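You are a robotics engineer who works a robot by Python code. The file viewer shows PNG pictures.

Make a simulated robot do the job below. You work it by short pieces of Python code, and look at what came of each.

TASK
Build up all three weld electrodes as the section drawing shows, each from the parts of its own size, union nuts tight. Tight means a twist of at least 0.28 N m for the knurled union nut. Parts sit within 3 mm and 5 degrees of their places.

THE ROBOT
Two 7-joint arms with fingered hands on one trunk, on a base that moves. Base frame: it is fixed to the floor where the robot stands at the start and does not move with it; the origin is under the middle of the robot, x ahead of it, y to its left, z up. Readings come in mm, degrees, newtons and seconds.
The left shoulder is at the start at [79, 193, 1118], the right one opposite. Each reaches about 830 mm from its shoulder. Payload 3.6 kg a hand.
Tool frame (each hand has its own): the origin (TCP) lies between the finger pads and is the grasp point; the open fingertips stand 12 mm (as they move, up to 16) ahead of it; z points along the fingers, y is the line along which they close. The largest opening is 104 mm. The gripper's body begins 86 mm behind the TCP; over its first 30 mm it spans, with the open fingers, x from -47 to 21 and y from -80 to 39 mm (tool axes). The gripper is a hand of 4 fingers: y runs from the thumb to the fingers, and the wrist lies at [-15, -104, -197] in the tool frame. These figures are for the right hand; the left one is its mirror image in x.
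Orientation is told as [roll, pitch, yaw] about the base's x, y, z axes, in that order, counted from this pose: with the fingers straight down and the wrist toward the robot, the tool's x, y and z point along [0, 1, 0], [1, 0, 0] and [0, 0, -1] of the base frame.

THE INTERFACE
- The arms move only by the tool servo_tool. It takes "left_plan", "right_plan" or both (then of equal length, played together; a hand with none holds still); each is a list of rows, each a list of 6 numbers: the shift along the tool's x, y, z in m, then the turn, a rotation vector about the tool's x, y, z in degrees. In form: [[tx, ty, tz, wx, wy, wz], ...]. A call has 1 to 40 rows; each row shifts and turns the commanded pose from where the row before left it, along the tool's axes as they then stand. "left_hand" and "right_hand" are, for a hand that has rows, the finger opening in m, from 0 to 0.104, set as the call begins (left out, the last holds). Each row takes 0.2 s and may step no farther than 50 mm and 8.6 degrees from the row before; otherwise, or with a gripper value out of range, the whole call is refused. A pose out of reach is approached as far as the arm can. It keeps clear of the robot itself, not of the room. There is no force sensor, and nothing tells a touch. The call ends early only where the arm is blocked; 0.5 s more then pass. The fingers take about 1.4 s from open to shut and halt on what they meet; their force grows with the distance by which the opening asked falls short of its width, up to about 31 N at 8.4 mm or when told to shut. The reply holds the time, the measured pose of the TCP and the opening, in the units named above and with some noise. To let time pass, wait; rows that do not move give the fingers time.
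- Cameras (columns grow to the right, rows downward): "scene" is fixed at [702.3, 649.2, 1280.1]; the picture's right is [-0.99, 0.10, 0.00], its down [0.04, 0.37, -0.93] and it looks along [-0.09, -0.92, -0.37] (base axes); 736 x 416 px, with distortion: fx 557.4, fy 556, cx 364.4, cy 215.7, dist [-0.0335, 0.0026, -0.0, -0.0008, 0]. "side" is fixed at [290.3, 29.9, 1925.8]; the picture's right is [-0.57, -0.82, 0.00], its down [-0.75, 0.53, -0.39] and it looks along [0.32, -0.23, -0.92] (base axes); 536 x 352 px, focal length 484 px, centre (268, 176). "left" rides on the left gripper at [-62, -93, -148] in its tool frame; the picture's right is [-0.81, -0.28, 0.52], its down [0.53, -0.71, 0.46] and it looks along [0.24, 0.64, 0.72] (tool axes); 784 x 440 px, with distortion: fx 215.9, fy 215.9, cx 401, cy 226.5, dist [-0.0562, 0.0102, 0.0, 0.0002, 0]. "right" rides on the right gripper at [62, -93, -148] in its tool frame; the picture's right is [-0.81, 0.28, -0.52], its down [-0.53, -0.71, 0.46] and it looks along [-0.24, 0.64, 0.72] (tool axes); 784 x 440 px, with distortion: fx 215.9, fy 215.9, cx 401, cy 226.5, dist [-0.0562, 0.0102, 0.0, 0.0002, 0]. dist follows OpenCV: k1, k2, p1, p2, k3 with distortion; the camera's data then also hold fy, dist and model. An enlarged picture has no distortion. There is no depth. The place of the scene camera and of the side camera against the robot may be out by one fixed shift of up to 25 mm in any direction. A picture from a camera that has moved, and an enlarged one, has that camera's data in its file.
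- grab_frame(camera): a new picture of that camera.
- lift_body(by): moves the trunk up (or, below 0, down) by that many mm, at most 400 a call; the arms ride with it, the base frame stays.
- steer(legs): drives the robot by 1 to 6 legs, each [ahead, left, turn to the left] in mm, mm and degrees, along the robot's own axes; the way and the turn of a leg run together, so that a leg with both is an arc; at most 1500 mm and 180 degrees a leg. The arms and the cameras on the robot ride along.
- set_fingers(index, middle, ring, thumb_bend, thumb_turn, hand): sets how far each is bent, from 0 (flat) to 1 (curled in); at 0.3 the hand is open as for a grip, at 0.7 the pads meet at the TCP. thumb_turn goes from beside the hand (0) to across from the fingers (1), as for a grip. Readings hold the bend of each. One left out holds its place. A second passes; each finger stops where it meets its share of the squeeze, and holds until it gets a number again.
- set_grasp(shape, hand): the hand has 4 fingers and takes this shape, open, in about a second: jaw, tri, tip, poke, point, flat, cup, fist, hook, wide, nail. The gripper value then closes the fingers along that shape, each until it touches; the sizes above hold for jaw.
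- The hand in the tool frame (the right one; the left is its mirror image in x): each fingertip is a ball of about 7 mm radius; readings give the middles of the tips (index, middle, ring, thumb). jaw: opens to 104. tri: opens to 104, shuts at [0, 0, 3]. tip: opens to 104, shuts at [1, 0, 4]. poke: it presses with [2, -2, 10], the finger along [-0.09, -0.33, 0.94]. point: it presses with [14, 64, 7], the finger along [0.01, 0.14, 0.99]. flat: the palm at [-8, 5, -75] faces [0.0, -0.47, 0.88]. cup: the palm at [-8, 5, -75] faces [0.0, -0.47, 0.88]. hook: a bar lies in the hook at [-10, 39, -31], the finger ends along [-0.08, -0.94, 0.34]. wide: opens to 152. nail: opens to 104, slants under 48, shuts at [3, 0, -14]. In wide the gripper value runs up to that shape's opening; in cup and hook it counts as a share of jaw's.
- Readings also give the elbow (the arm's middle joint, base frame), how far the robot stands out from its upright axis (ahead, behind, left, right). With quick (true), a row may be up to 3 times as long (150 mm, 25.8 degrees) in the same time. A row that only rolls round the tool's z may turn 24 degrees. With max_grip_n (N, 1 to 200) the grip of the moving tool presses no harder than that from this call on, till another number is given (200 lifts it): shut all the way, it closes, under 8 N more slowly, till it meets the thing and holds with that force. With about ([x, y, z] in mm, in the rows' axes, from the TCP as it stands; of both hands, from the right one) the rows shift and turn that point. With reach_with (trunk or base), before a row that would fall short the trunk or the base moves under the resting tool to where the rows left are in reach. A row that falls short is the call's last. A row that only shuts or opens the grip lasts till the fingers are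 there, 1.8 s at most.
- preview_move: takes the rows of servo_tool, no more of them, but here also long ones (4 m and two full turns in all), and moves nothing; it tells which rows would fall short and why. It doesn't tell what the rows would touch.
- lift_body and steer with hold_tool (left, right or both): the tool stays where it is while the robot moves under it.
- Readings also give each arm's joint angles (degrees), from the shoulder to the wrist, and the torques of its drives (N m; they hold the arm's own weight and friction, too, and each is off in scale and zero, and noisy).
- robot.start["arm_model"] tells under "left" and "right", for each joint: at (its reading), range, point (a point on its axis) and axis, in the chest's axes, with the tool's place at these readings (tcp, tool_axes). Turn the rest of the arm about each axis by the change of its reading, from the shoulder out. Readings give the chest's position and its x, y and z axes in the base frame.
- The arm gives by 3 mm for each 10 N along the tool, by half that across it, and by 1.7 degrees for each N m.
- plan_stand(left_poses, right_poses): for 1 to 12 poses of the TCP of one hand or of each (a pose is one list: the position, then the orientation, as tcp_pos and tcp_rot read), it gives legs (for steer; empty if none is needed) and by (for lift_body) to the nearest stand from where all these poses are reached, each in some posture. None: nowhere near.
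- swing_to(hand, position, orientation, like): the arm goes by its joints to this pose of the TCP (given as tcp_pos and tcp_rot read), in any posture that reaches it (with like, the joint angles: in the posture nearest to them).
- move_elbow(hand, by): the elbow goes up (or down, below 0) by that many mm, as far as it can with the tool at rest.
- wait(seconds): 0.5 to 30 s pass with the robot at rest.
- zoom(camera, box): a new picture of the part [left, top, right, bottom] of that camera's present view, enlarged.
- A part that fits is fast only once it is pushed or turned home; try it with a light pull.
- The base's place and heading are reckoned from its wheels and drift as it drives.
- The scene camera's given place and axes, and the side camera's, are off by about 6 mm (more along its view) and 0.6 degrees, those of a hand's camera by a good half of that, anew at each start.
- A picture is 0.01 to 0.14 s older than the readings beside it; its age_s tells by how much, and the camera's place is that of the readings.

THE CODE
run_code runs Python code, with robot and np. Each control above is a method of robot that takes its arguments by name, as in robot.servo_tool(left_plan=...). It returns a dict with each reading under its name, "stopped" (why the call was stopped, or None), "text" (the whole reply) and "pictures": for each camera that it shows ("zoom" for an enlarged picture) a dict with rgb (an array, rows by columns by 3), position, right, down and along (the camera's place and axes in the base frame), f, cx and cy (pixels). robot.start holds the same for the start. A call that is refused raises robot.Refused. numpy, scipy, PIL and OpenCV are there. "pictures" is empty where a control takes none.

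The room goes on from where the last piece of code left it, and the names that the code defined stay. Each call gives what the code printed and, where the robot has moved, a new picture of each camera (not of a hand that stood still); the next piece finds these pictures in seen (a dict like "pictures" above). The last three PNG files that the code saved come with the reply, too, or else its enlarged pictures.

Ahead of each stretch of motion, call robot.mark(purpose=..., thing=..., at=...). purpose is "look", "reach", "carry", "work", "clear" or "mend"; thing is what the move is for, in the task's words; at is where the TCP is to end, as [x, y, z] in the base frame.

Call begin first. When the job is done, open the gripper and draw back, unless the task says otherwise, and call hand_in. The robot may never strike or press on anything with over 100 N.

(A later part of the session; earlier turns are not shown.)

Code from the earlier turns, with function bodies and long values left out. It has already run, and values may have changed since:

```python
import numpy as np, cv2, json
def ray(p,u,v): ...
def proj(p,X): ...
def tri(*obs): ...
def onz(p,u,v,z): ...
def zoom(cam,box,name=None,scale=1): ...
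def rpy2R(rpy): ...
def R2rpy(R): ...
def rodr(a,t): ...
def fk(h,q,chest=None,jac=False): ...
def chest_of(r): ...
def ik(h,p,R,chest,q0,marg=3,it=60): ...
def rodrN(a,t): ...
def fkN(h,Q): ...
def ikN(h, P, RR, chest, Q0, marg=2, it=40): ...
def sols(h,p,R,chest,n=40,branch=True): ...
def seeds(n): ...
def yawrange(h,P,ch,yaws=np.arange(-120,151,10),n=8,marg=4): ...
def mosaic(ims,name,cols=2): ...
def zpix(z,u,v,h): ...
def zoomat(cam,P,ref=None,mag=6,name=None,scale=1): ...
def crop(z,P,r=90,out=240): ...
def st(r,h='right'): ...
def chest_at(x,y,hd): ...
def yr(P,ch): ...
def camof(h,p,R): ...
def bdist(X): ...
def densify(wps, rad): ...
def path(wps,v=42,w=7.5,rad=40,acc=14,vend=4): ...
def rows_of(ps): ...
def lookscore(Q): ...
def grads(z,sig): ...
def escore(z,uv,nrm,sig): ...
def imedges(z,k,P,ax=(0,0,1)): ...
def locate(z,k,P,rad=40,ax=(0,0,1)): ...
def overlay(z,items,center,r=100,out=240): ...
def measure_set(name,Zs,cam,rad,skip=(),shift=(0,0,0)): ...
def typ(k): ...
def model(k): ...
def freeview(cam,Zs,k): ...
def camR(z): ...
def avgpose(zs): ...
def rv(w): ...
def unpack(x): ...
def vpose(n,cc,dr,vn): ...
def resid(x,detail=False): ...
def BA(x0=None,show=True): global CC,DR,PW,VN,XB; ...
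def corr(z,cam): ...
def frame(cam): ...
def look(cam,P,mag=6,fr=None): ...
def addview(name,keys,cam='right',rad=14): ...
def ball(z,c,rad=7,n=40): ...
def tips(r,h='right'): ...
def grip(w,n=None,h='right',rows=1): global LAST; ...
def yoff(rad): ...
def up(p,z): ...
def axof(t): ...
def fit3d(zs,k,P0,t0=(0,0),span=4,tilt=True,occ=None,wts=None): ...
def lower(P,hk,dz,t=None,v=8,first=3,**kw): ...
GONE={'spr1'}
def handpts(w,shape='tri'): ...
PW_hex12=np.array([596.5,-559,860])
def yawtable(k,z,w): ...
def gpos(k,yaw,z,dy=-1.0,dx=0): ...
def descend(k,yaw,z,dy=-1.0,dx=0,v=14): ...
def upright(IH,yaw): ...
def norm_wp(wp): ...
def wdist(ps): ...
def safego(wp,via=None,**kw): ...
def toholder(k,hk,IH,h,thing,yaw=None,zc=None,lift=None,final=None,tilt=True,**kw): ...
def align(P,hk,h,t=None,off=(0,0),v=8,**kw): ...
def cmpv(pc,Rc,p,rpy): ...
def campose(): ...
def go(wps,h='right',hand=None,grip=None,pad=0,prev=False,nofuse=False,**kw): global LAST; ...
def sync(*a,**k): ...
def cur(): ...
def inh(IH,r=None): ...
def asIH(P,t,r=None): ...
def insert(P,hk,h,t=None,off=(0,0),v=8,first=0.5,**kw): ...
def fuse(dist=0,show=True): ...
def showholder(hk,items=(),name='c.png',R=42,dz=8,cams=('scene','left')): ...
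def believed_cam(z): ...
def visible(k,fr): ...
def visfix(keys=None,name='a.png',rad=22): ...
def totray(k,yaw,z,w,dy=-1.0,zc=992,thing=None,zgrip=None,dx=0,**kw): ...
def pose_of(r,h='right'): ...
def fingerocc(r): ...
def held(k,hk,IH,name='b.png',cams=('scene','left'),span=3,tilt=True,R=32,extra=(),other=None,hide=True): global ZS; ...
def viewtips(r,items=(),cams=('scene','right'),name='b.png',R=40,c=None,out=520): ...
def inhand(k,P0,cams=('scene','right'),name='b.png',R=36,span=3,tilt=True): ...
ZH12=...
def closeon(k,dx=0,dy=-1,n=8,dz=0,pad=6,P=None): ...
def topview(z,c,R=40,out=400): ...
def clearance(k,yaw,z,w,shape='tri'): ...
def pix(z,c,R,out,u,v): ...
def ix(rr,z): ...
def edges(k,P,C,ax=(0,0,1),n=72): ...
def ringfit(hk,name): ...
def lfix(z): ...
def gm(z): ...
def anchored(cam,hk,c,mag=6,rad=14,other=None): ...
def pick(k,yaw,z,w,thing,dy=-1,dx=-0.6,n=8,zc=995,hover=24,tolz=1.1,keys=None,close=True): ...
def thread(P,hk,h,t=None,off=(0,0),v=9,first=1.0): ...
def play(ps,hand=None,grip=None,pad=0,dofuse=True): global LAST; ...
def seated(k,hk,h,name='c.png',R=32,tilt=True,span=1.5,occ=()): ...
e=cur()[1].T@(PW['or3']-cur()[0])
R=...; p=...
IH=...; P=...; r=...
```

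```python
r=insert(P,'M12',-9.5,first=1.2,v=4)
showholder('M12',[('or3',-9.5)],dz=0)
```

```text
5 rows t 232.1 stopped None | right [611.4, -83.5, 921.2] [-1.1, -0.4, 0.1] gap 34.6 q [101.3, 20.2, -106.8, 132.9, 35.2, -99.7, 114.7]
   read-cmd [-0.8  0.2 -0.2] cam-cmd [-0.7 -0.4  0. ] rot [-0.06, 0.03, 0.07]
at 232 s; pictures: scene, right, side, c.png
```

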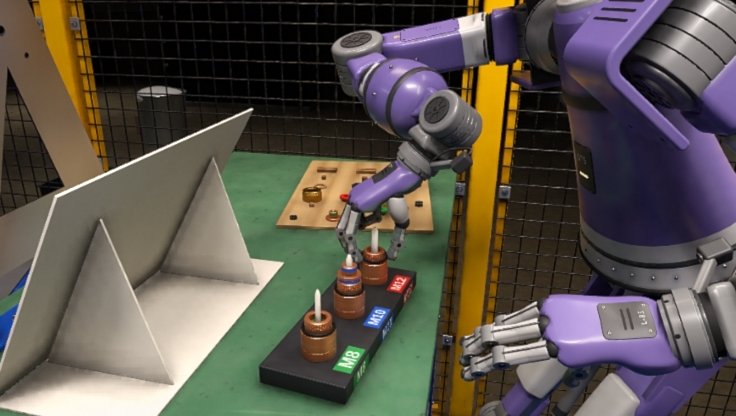

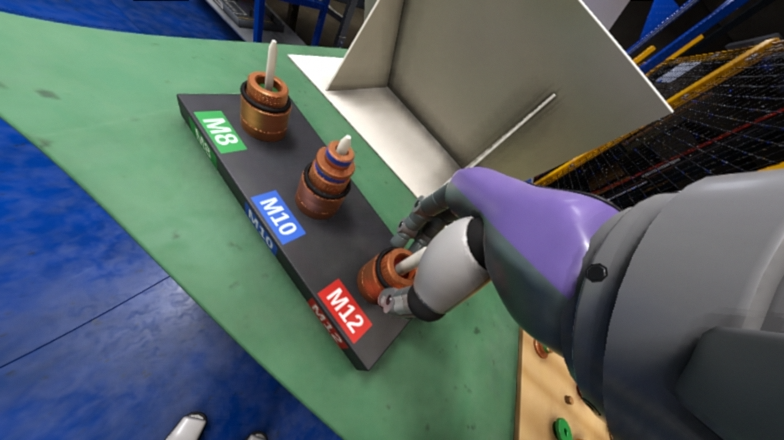

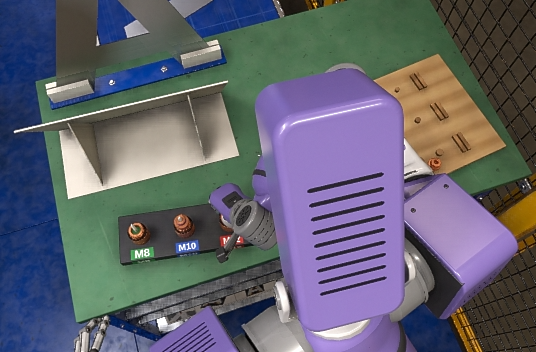

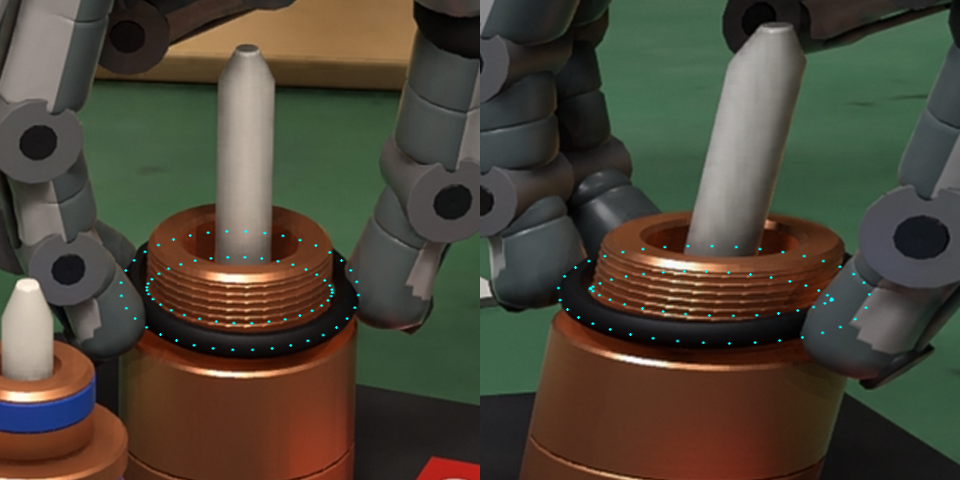

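```python
robot.mark(purpose='clear',thing='sealing ring',at=up(cur()[0],995).round().tolist())
r=grip(52)
mosaic(ringfit('M12',''),'a.png',2)
```

```text
t 233.5 stopped None | right [611.4, -83.3, 921.3] [-1.1, -0.4, 0.1] gap 52.6 q [101.3, 20.2, -106.8, 132.9, 35.1, -99.7, 114.7]
   tips [[7.3, 33.0, 3.7], [-8.3, 32.8, 4.8], [-25.2, -7.8, -56.2], [0.3, -33.7, 3.3]] [0.5, 0.51, 0.96, 0.51, 1.0] None
M12 ring [ -0.1  -0.  -12.9] [-0.4  0.9] 0.24 ['', ([0.2, 0.3], 0.94)]
at 234 s; pictures: scene, right, side, a.png
```

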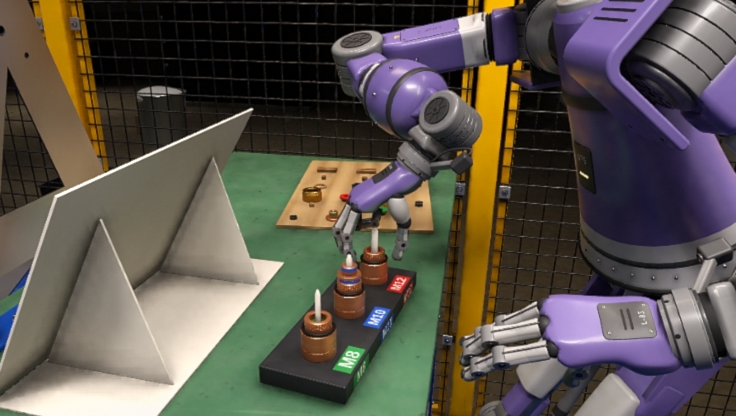

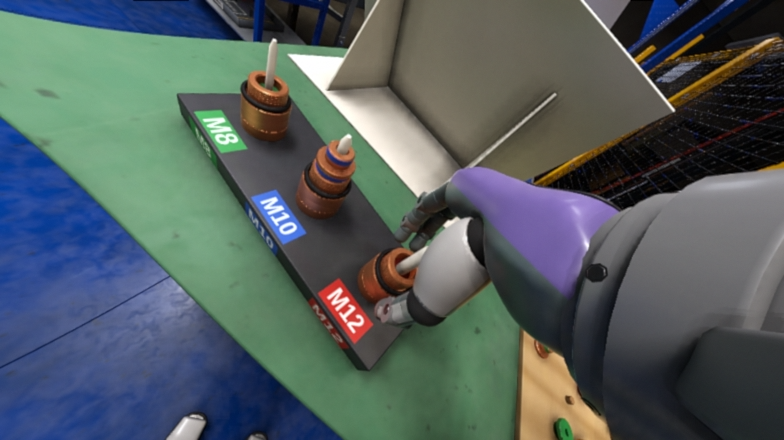

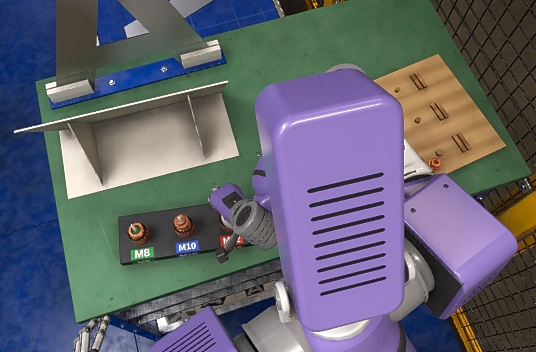

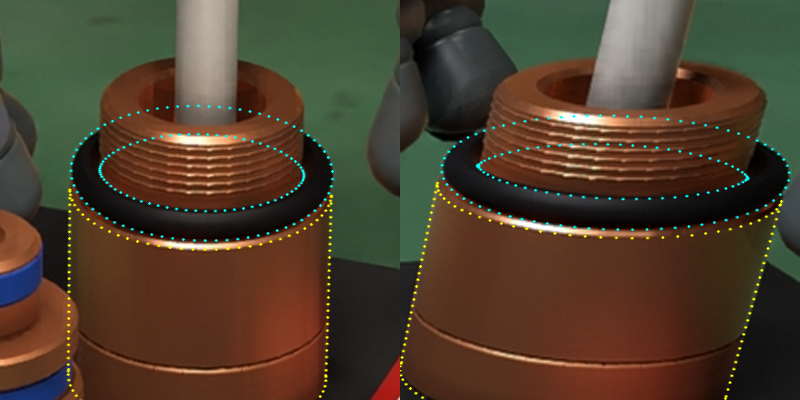

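```python
IH=pick('bushR',45,873.0,40,'red bush',dx=-0.3,dy=-1.5)
```

```text
16 rows t 237.1 stopped None | right [625.7, -481.0, 896.5] [0.0, -0.3, 45.1] gap 38.9 q [104.9, 96.3, -109.1, 107.0, 115.8, -36.7, -54.8]
   read-cmd [ 0.5  2.2 -0.5] cam-cmd [-0.5  0.7  0.4] rot [0.17, -0.21, 0.04]
   visfix [-1.2 -0.8 -1.1] [('nutB', 0.5), ('nutC', 0.8), ('capG', 0.3), ('bushG', 0.3)]
4 rows t 238.2 stopped None | right [627.6, -483.2, 872.8] [-0.2, 0.2, 45.1] gap 38.9 q [102.7, 93.6, -111.3, 104.6, 117.7, -32.7, -57.6]
   read-cmd [ 2.4 -0.   0.2] cam-cmd [ 2.  -1.2  1.5] rot [-0.29, -0.01, -0.01]
   visfix [-0.2 -0.4  0.2] [('nutB', 0.3), ('capG', 0.3), ('bushG', 0.1)]
in tool [ 0.5 -1.4 12.9] dz 0.1
t 239.5 stopped None | right [627.6, -483.2, 873.0] [-0.2, 0.2, 45.1] gap 20.2 q [102.7, 93.6, -111.3, 104.7, 117.6, -32.7, -57.6]
   tips [[9.8, 17.1, 4.8], [-8.3, 17.3, 4.0], [-25.2, -7.1, -56.3], [-0.9, -19.5, 3.1]] [0.62, 0.63, 0.96, 0.61, 1.0] None
bushR moved [ 0.8 -0.1  0.6] tilt [-2.2  3.4] score 0.155 in tool [-0.2 -0.9 12.3]
at 240 s; pictures: scene, right, side, b.png
```

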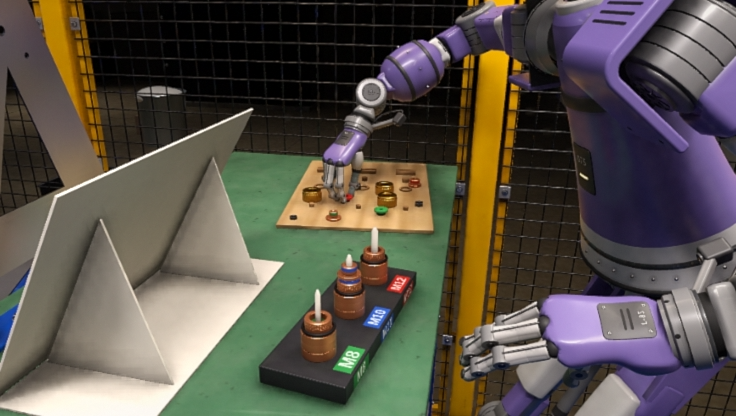

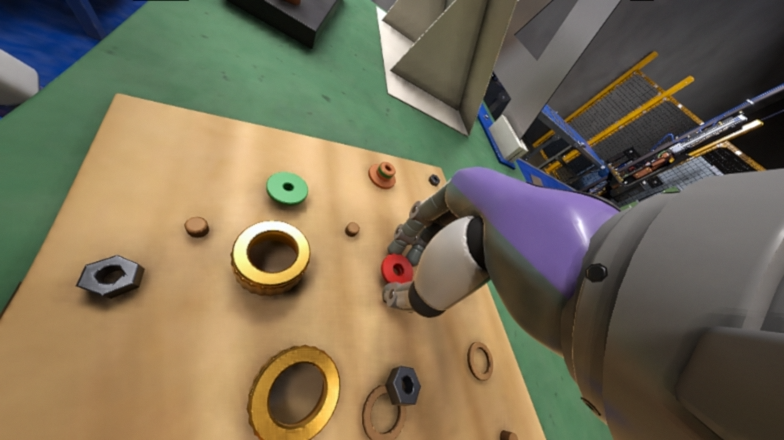

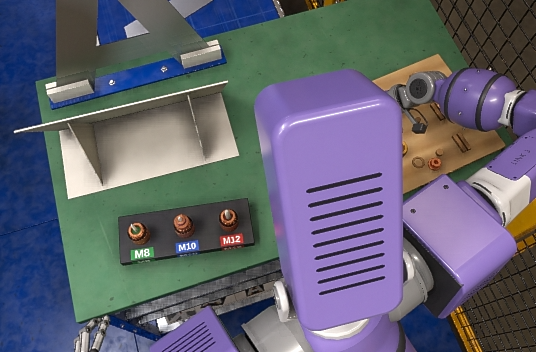

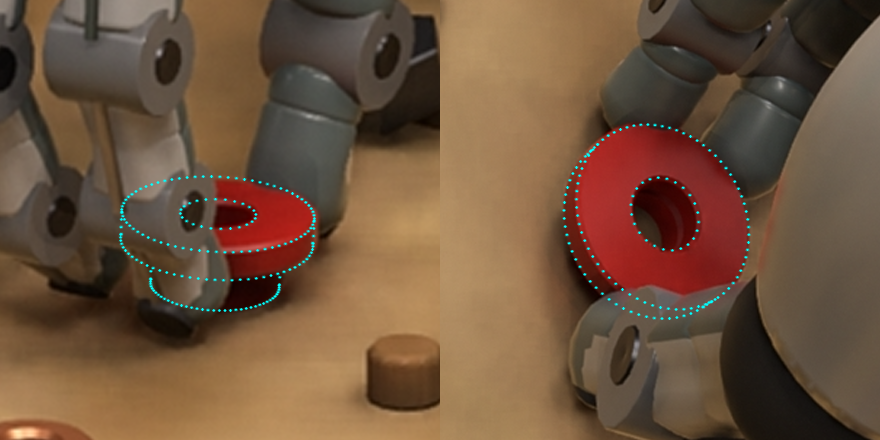

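```python
ZH12.append(believed_cam(zoomat('right',PW_hex12+[0,0,6],frame('right'))))
r=toholder('bushR','M12',IH,43,'red bush',final=-4,zc=1000,lift=925);print(r['right_fingertips'])
P,t=held('bushR','M12',IH,R=40,span=5,extra=[('pinR',PW['M12']-[0,0,14])])
```

```text
15 rows t 243.0 stopped None | right [613.4, -83.5, 984.4] [3.8, -1.0, 0.0] gap 18.6 q [103.3, 24.6, -94.2, 139.3, 42.1, -103.1, 111.6]
   read-cmd [1.3 1.6 0.1] cam-cmd [-0.2  1.3  2.2] rot [-0.12, -0.2, -0.02]
[[8.7, 15.9, 4.9], [-8.6, 16.2, 3.0], [-25.0, -4.4, -64.7], [0.0, -19.5, 3.1]]
bushR rel holder [0.92, 2.33, 43.91] tilt [-1.3  0.9] score 0.209 in tool [ 0.9 -0.5 12.5] ['', ([0.2, -0.0], 0.98)]
at 243 s; pictures: scene, right, side, b.png
```

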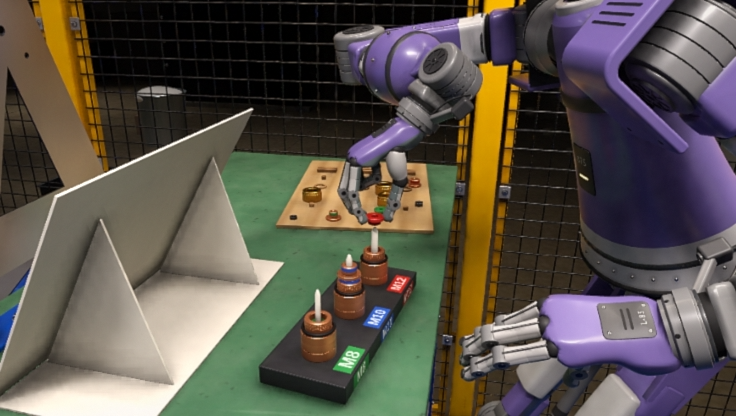

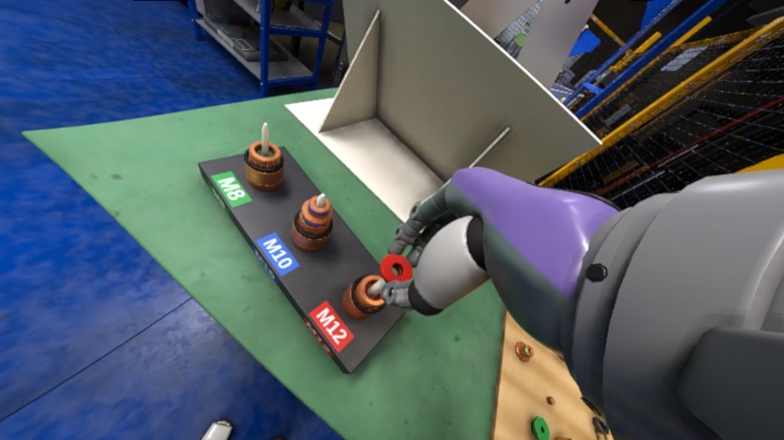

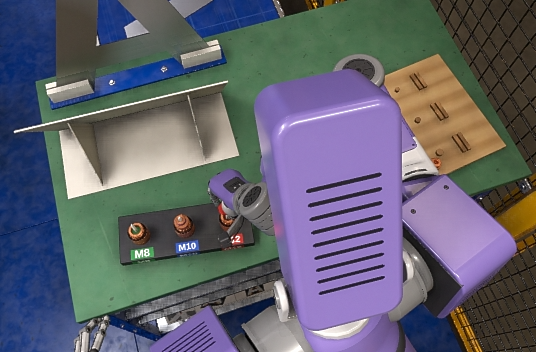

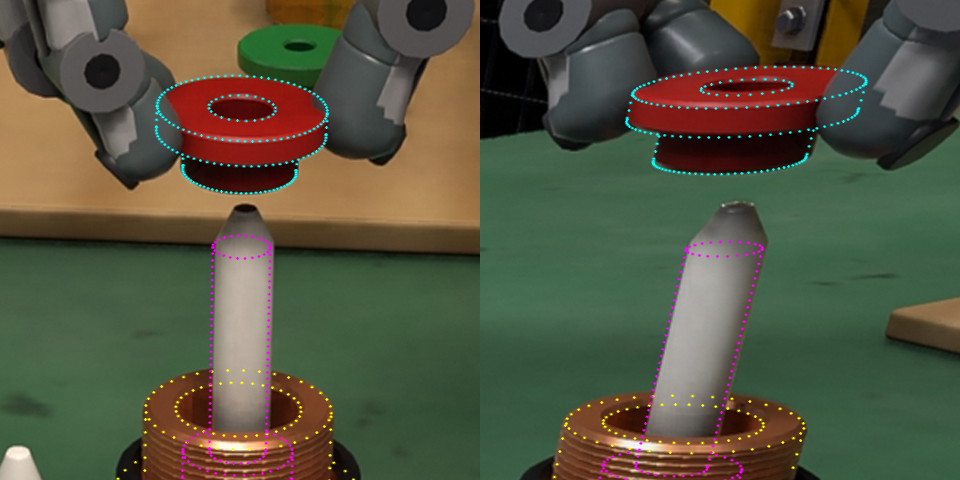

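```python
IH=asIH(P,t)
r=thread(P,'M12',2.8,t*0.8,first=2)
P,t=held('bushR','M12',IH,R=32,span=2,name='a.png');IH=asIH(P,t)
if np.linalg.norm((P-PW['M12'])[:2])<2.2 and np.abs(t).max()<3:
    r=thread(P,'M12',-3.2,v=4,first=0.6)
    P,t=held('bushR','M12',IH,R=32,span=2)
```

```text
9 rows t 245.1 stopped None | right [611.6, -87.5, 942.2] [4.7, 0.3, -0.1] gap 17.5 q [98.6, 26.6, -99.6, 137.4, 34.6, -98.5, 111.6]
   read-cmd [-0.3 -1.1 -1.9] cam-cmd [-0.4 -1.8 -2. ] rot [0.15, 0.15, -0.07]
bushR rel holder [-0.81, -0.48, 1.95] tilt [ 0.7 -1.6] score 0.108 in tool [ 1.2 -1.1 12.3] ['', ([0.5, 0.3], 0.96)]
3 rows t 246.2 stopped None | right [612.6, -86.5, 938.6] [4.6, 0.3, -0.2] gap 17.5 q [98.6, 26.2, -100.7, 136.8, 33.9, -97.8, 112.1]
   read-cmd [0.1 0.2 0.7] cam-cmd [-0.5  0.3  0.5] rot [-0.03, 0.09, -0.09]
bushR rel holder [-0.0, 0.47, -2.09] tilt [ 0.9 -1.8] score 0.125 in tool [ 1.7 -1.  11.4] ['', ([0.4, 0.3], 0.95)]
at 246 s; pictures: scene, right, side, a.png, b.png
```

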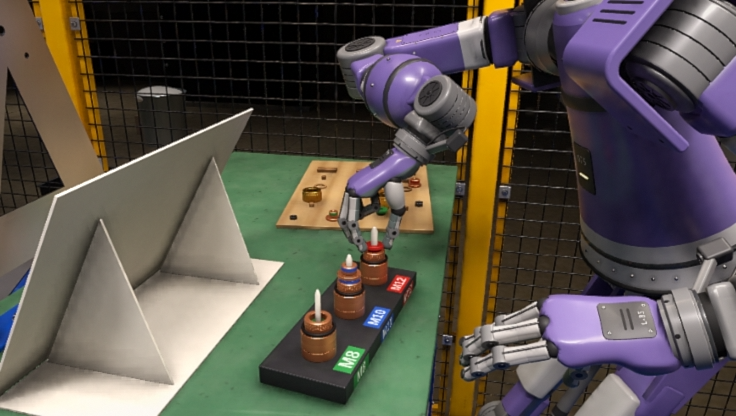

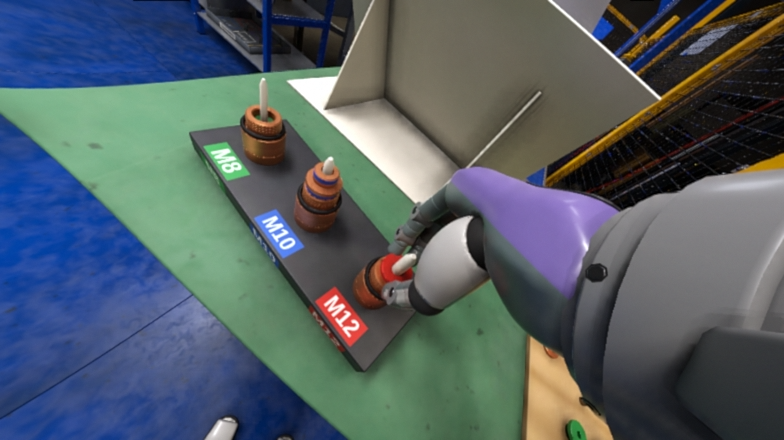

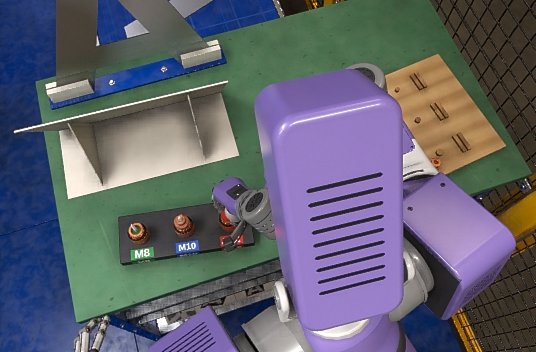

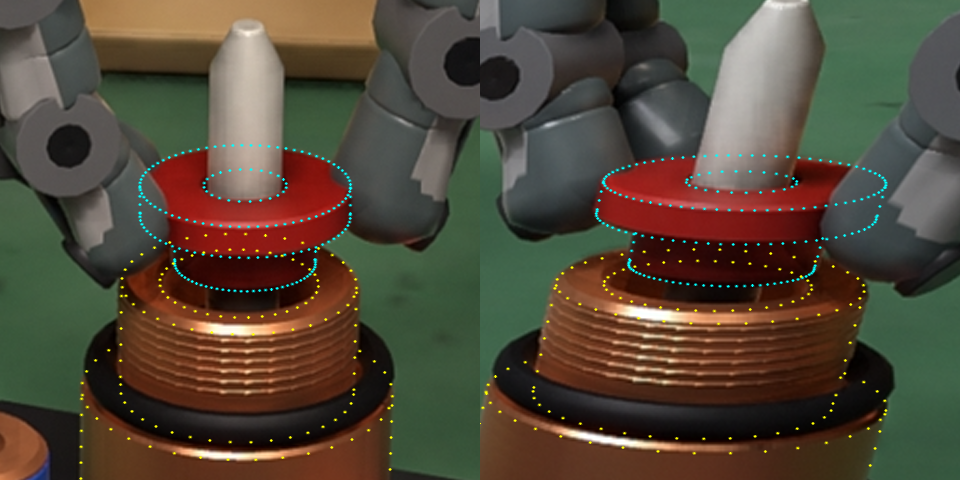

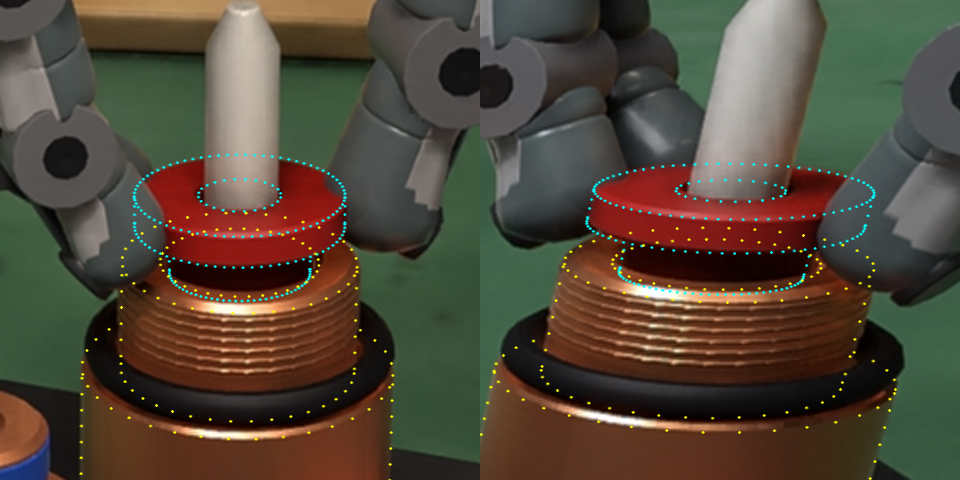

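```python
robot.mark(purpose='clear',thing='red bush',at=up(cur()[0],995).round().tolist())
r=grip(40)
seated('bushR','M12',-7)
yawtable('capR',876,36)
```

```text
t 247.6 stopped None | right [612.2, -86.4, 938.4] [4.7, 0.2, 0.0] gap 40.3 q [98.6, 26.2, -100.7, 136.8, 33.9, -97.8, 112.1]
   tips [[9.1, 27.6, 4.0], [-9.2, 26.8, 3.8], [-24.9, -6.7, -57.0], [0.8, -28.2, 2.9]] [0.54, 0.54, 0.96, 0.54, 1.0] None
bushR on M12 [-0.29, -0.11, -6.32] tilt [-0.7  1.8] 0.14
capR [(-70, -6, 'peg5', 273), (-50, -6, 'peg5', 282), (-30, -6, 'peg5', 304), (-10, 1, 'peg5', 333), (10, 1, 'peg8', 366), (30, 1, 'peg8', 397), (50, 1, 'peg8', 424), (70, 1, 'peg8', 445), (90, -1, 'peg5', 457)]
at 248 s; pictures: scene, right, side, c.png
```

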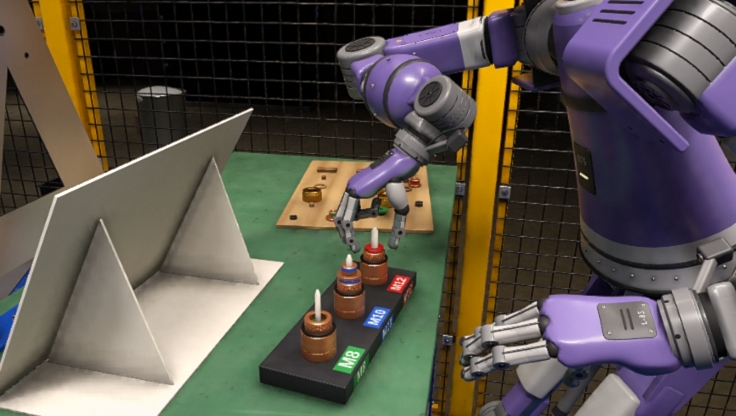

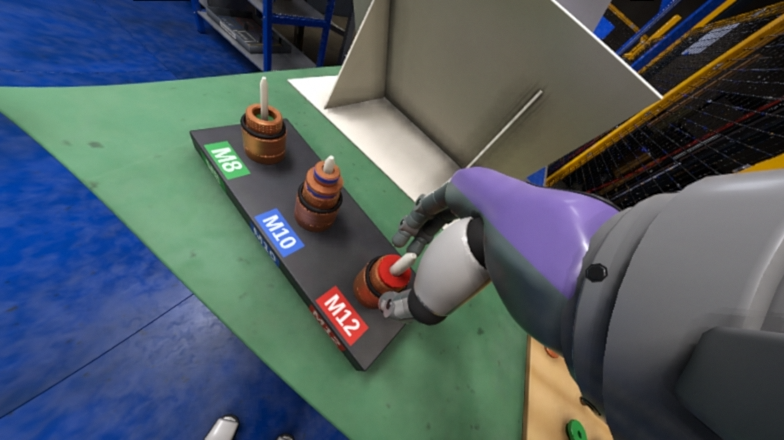

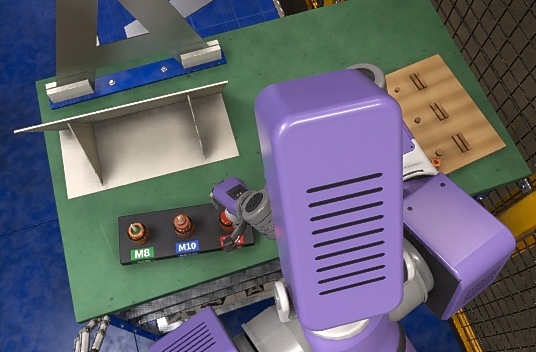

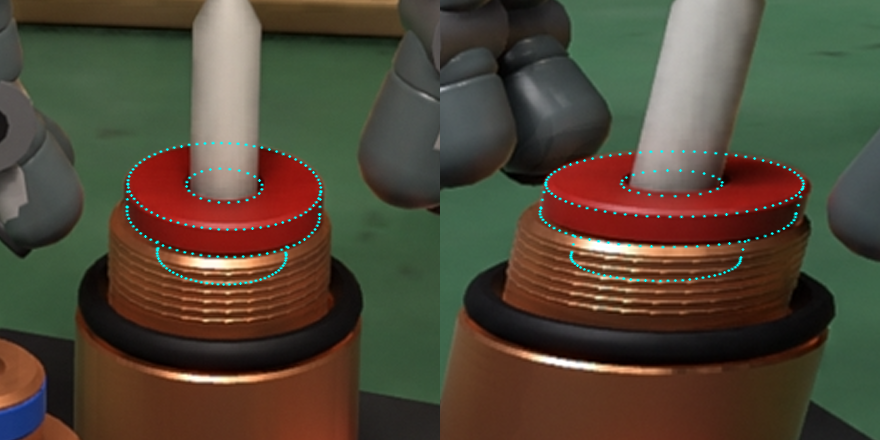

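```python
IH=pick('capR',20,876.3,36,'red copper face',dx=-0.5,dy=-1.0)
```

```text
20 rows t 252.0 stopped None | right [454.8, -578.6, 898.9] [0.2, 0.4, 20.1] gap 36.6 q [109.5, 131.8, -114.8, 114.6, 113.8, -38.5, -57.2]
   read-cmd [-0.1 -2.2 -1.4] cam-cmd [ 0.4 -2.5 -1.3] rot [0.03, 0.37, 0.05]
   visfix [-0.6 -0.   0.1] [('nutC', 0.4), ('nutB', 0.5), ('bushG', 0.1), ('nutA', 0.1), ('capG', 0.0)]
4 rows t 253.3 stopped None | right [455.5, -574.7, 876.9] [-0.1, -0.1, 20.1] gap 36.6 q [111.5, 130.7, -119.9, 113.4, 113.4, -35.2, -59.2]
   read-cmd [0.6 1.7 1. ] cam-cmd [1.  2.2 3. ] rot [-0.04, -0.15, 0.08]
   visfix [0.  0.7 0.9] [('nutC', 0.1), ('nutB', 0.4), ('bushG', 0.2), ('nutA', 0.4), ('capG', 0.1)]
in tool [-1.6 -1.7 17.2] dz 1.1
t 254.6 stopped None | right [455.3, -574.7, 876.9] [-0.1, 0.0, 20.1] gap 17.5 q [111.4, 130.8, -119.9, 113.4, 113.4, -35.2, -59.2]
   tips [[9.1, 11.7, 3.9], [-8.2, 13.7, 4.1], [-24.9, -7.4, -55.1], [0.3, -18.9, 2.3]] [0.66, 0.64, 0.95, 0.61, 1.0] None
capR moved [-0.5 -0.9 -0.1] tilt [0.2 1.4] score 0.118 in tool [-2.2 -2.5 17.3]
at 255 s; pictures: scene, right, side, b.png
```

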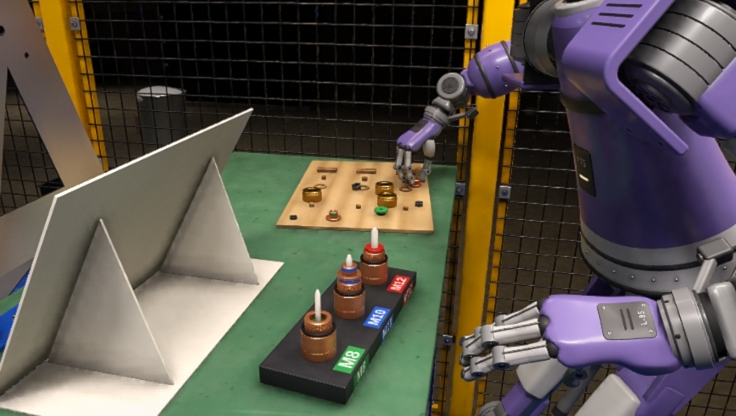

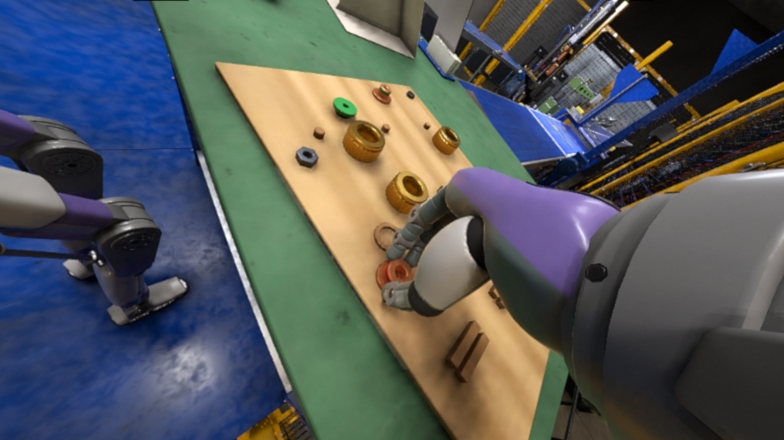

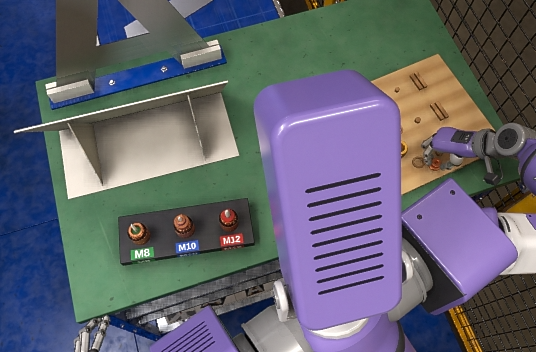

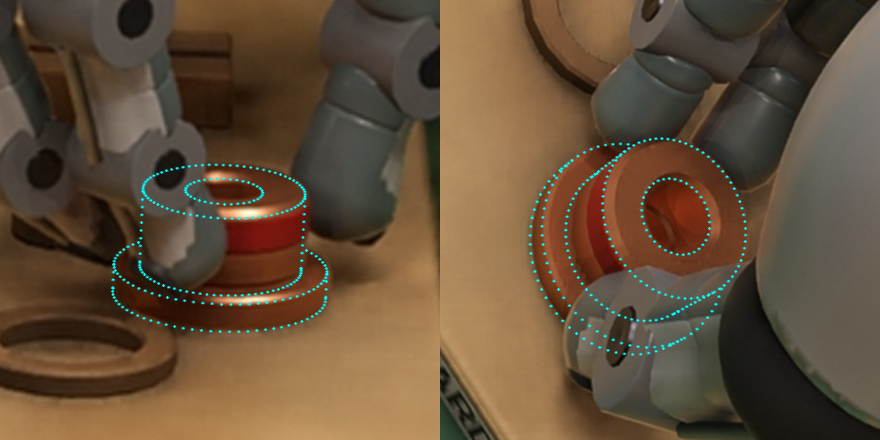

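```python
r=toholder('capR','M12',IH,43,'red copper face',final=6,zc=1003,lift=930,tilt=False);print(r['right_fingertips'])
P,t=held('capR','M12',IH,R=40,span=5,extra=[('pinR',PW['M12']-[0,0,14])])
```

```text
19 rows t 258.9 stopped None | right [613.2, -81.3, 988.5] [0.3, -0.1, 0.1] gap 15.2 q [107.1, 21.7, -95.8, 136.9, 47.2, -103.5, 112.1]
   read-cmd [-0.6  0.9 -0.9] cam-cmd [-0.5 -0.8  1.5] rot [0.2, -0.07, 0.07]
[[8.6, 11.6, 3.6], [-8.2, 13.7, 4.1], [-24.6, -3.9, -66.2], [0.3, -18.2, 3.0]]
capR rel holder [1.13, 0.29, 43.61] tilt [ 0.7 -1.2] score 0.155 in tool [-2.1 -0.9 17. ] ['', ([0.1, 0.1], 0.98)]
at 259 s; pictures: scene, right, side, b.png
```

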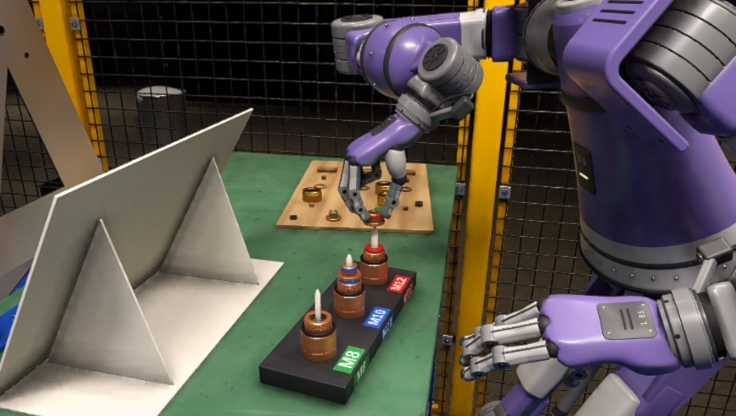

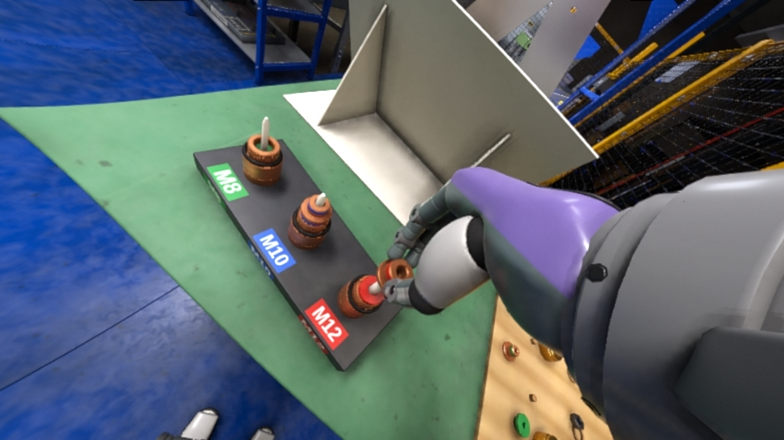

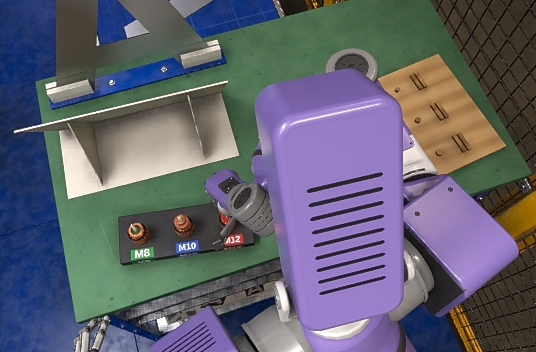

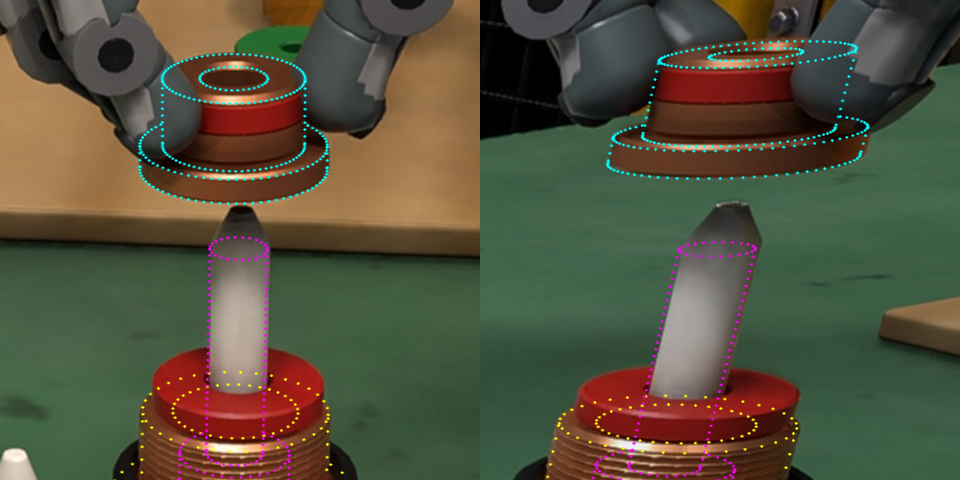

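```python
IH=asIH(P,t)
r=thread(P,'M12',7,t*0.7,first=2)
P,t=held('capR','M12',IH,R=32,span=2)
```

```text
8 rows t 261.0 stopped None | right [613.0, -81.6, 951.6] [-0.8, -0.3, 0.2] gap 15.5 q [107.4, 20.0, -104.0, 135.2, 42.4, -100.1, 115.7]
   read-cmd [ 1.   0.6 -1.4] cam-cmd [ 2.6 -1.  -0.3] rot [-0.12, 0.23, 0.07]
capR rel holder [0.46, -1.1, 7.08] tilt [-0.3  2.2] score 0.118 in tool [-3.  -1.3 16.5] ['', ([0.7, 0.3], 0.97)]
at 261 s; pictures: scene, right, side, b.png
```

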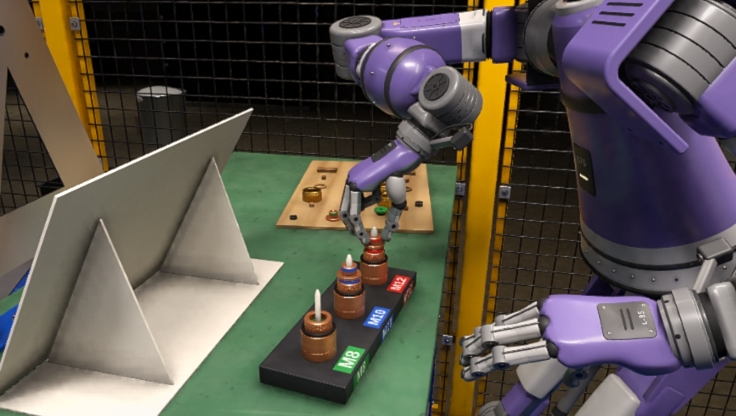

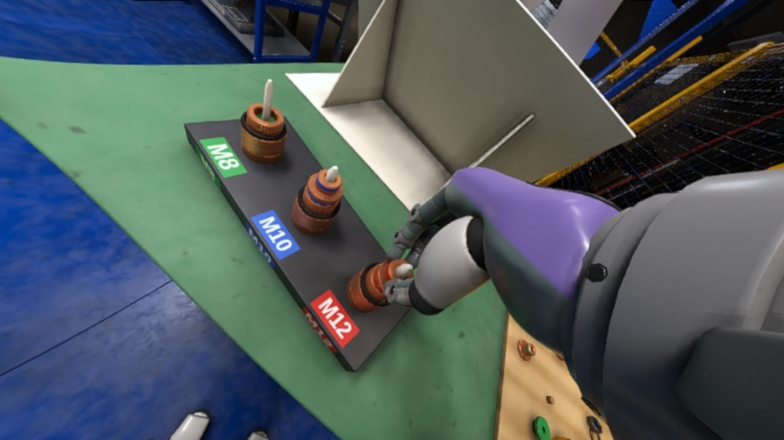

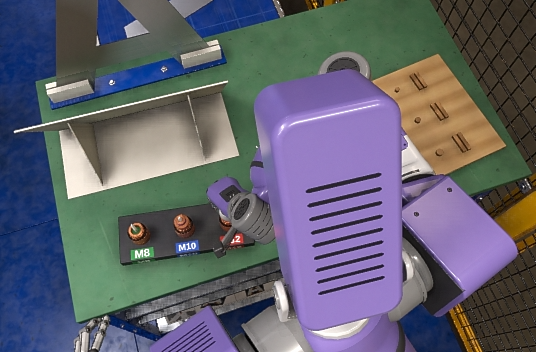

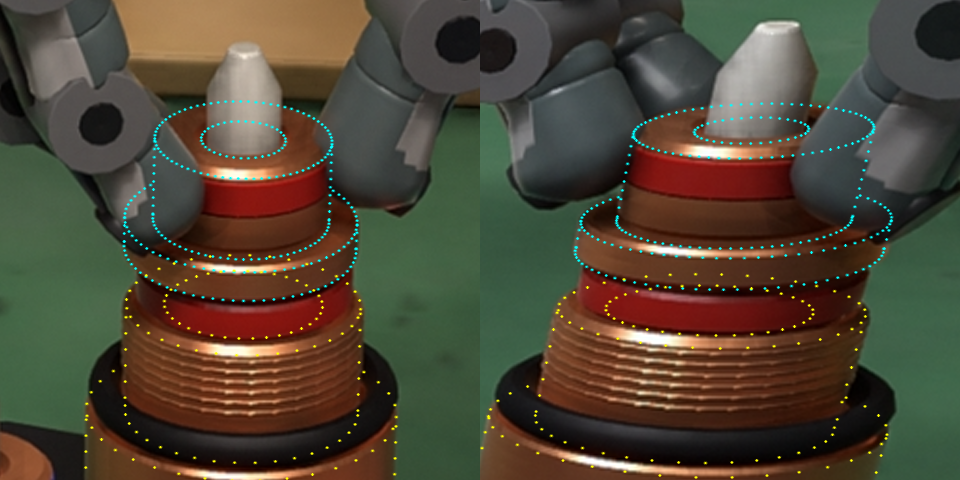

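```python
p,R=cur();r=go([(p+[-0.4,0.8,-1.4],R)],v=2,vend=1,acc=2)
robot.mark(purpose='clear',thing='red copper face',at=up(cur()[0],995).round().tolist())
r=grip(38)
seated('capR','M12',5.3)
yawtable('bushG',873,40);print([(y,clearance('bushG',y,873,40)) for y in (15,20,25)])
```

```text
2 rows t 261.6 stopped None | right [612.9, -81.1, 951.2] [-0.8, -0.3, 0.3] gap 15.5 q [107.3, 19.8, -104.0, 135.0, 42.3, -100.1, 115.7]
   read-cmd [0.3 0.4 0. ] cam-cmd [ 0.3 -0.2  1.9] rot [-0.12, 0.11, 0.08]
t 263.3 stopped None | right [613.0, -81.0, 951.5] [-0.8, -0.3, 0.3] gap 35.4 q [107.4, 19.8, -104.0, 135.1, 42.4, -100.2, 115.7]
   tips [[9.3, 25.3, 4.8], [-9.2, 25.7, 3.9], [-24.3, -6.7, -56.8], [0.0, -27.1, 2.6]] [0.55, 0.55, 0.95, 0.57, 1.0] None
capR on M12 [0.27, -0.36, 5.42] tilt [-0.1  1.4] 0.13
bushG [(-70, -2, 'nutB', 255), (-50, 10, 'nutB', 237), (-30, 9, 'peg1', 232), (-10, 13, 'peg1', 242), (10, 13, 'peg2', 264), (30, 4, 'nutB', 293), (50, -8, 'nutB', 324), (70, -9, 'nutB', 354), (90, -7, 'nutB', 379)]
[(15, (12, 'peg2')), (20, (11, 'nutB')), (25, (7, 'nutB'))]
at 263 s; pictures: scene, right, side, c.png
```

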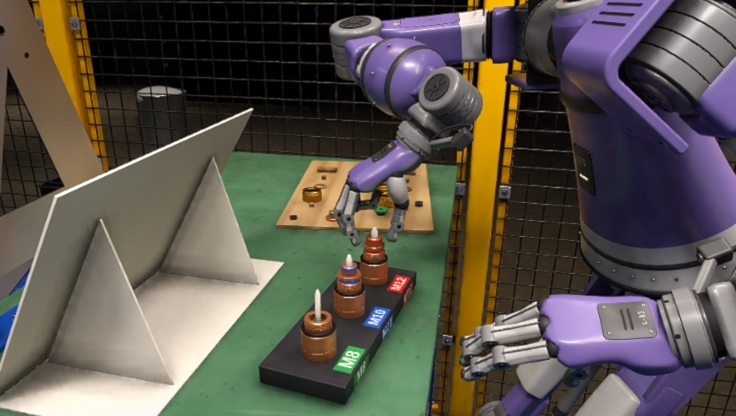

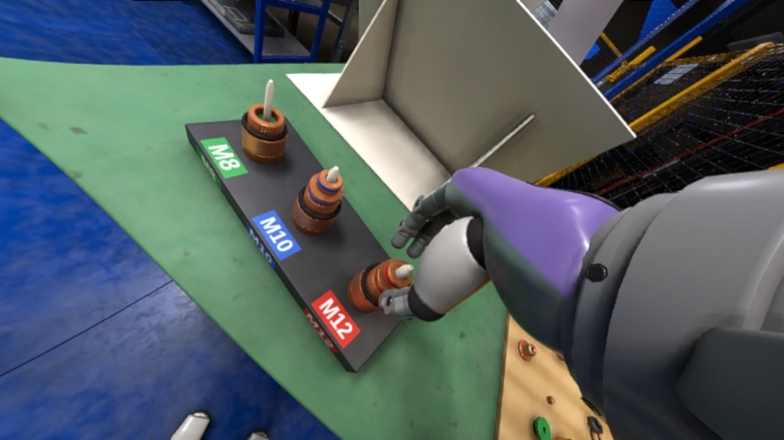

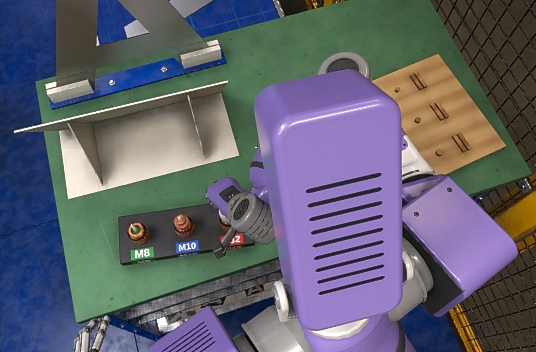

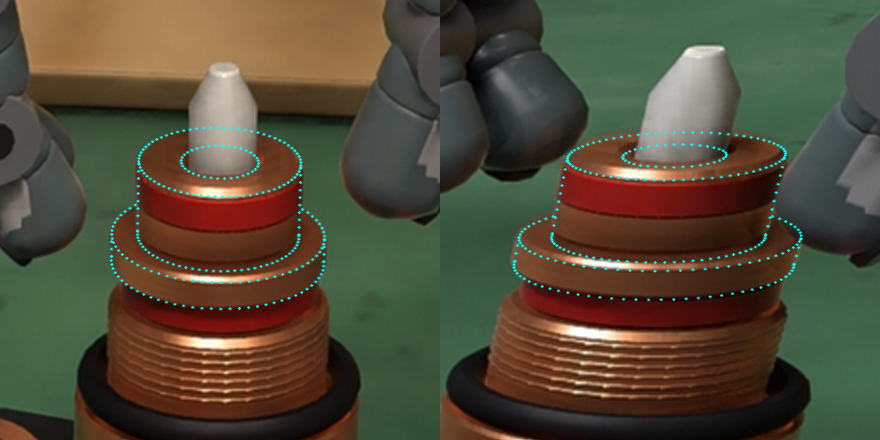

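```python
yawtable('nutB',875.5,54);yawtable('nutC',875.5,54);yawtable('nutA',875.5,54)
def rollprev(hk,y0,y1,z=940):
    H=PW[hk];ps=path([cur(),(up(cur()[0],1000),cur()[1]),(up(H,1000),rpy2R([0,0,y0])),(up(H,z),rpy2R([0,0,y0]))],v=48,w=8.4,acc=100)
    rows=rows_of(ps);n=len(rows);m=int(abs(y1-y0)/10);rows+=[[0,0,0,0,0,10*np.sign(y0-y1)]]*m
    if len(rows)>40: rows=rows[:40]
    print(hk,y0,y1,'lead',n,len(rows),robot.preview_move(right_plan=rows)['text'].splitlines()[0])
for hk in ('M12','M10','M8'): rollprev(hk,110,-90)
```

```text
nutB [(-70, 2, 'nutC', 249), (-50, 1, 'peg2', 238), (-30, 2, 'peg2', 242), (-10, 10, 'hex10', 260), (10, 12, 'peg1', 287), (30, 5, 'bushG', 318), (50, -2, 'bushG', 349), (70, 0, 'bushG', 377), (90, -2, 'bushG', 399)]
nutC [(-70, 5, 'nutB', 279), (-50, 4, 'peg7', 276), (-30, 4, 'peg7', 288), (-10, 6, 'peg7', 311), (10, 4, 'peg8', 342), (30, 3, 'peg8', 375), (50, 8, 'nutB', 406), (70, -1, 'nutB', 432), (90, 0, 'nutB', 451)]
nutA [(-70, 1, 'peg0', 392), (-50, 12, 'peg0', 376), (-30, 24, 'peg0', 374), (-10, 34, 'peg0', 386), (10, 26, 'peg0', 411), (30, 14, 'peg0', 443), (50, 2, 'peg0', 477), (70, -6, 'peg0', 509), (90, -3, 'peg0', 537)]
M12 110 -90 lead 16 36 right hand would fall short: row 34, 35, 36 (row 34: joint 6, 7 at its end (1 is at the shoulder); short by 2.0 mm and 7.0 degrees; another posture of the arm reaches the last pose; with reach_with the robot looks for a place from which the rows are in reach)
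M10 110 -90 lead 16 36 right hand would fall short: row 36 (row 36: the arm would meet the robot's body; short by 2.0 mm and 7.0 degrees; another posture of the arm reaches the last pose; with reach_with the robot looks for a place from which the rows are in reach)
M8 110 -90 lead 16 36 right hand would fall short: row 32, 33, 34, 35, 36 (row 32: joint 2 at its end (1 is at the shoulder); short by 1.0 mm and 6.0 degrees; no clear posture reaches the last pose from here; it does with the base 71.0 mm ahead and 71.0 to the left; it does with the tool turned by [30.0, 0.0, 0.0] degrees about the base axes; with reach_with the robot looks for a place from which the rows are in reach)
at 263 s; pictures: scene, side
```

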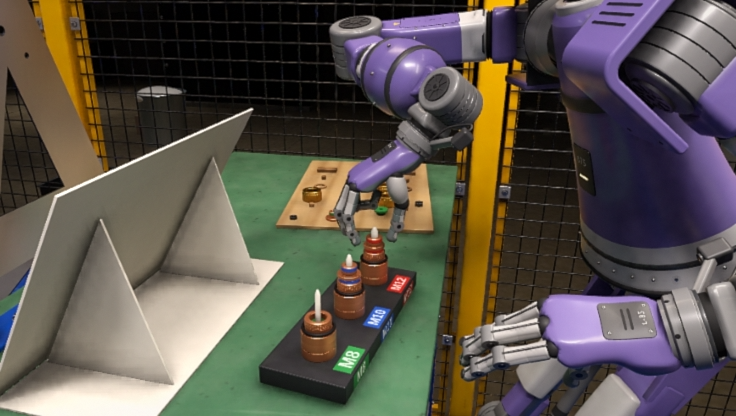

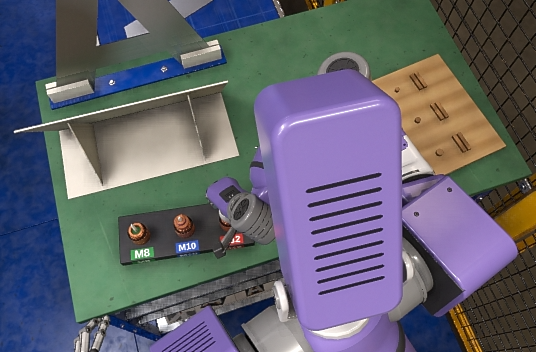

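```python
print(clearance('nutB',20,875.5,54))
IH=pick('nutB',20,875.5,54,'union nut',dx=-0.5,dy=-1.0,n=14,hover=32,tolz=1.8)
```

```text
(11, 'bushG')
16 rows t 266.9 stopped None | right [538.1, -451.0, 907.8] [-0.2, 0.1, 19.6] gap 50.7 q [104.8, 116.2, -114.8, 134.7, 65.5, -28.9, 5.2]
   read-cmd [-1.   0.6  0.3] cam-cmd [-1.2  0.2  0.1] rot [-0.21, -0.01, -0.44]
   visfix [-0.8 -0.4 -0.6] [('bushG', 0.3), ('nutC', 0.1), ('capG', 0.1)]
4 rows t 268.1 stopped None | right [540.6, -450.9, 874.4] [0.2, 0.0, 20.2] gap 50.7 q [107.9, 112.2, -123.9, 130.3, 59.0, -24.2, 8.7]
   read-cmd [ 1.5  0.7 -0.7] cam-cmd [ 2.4 -0.5  1.2] rot [0.2, -0.0, 0.15]
   visfix [0.5 0.2 0.6] [('nutC', 0.1), ('capG', 0.1)]
in tool [-0.3 -2.1 15.6] dz 0.3
t 269.6 stopped None | right [540.6, -450.8, 874.6] [0.2, 0.0, 20.2] gap 33.0 q [107.9, 112.2, -123.9, 130.4, 58.9, -24.2, 8.7]
   tips [[8.7, 24.6, 3.8], [-7.7, 22.7, 4.1], [-25.4, -7.1, -60.4], [0.1, -26.3, 2.8]] [0.56, 0.57, 0.99, 0.56, 1.0] None
nutB moved [ 1.7  1.9 -0. ] tilt [-0.  -3.3] score 0.108 in tool [ 0.9  0.1 15.6]
at 270 s; pictures: scene, right, side, b.png
```

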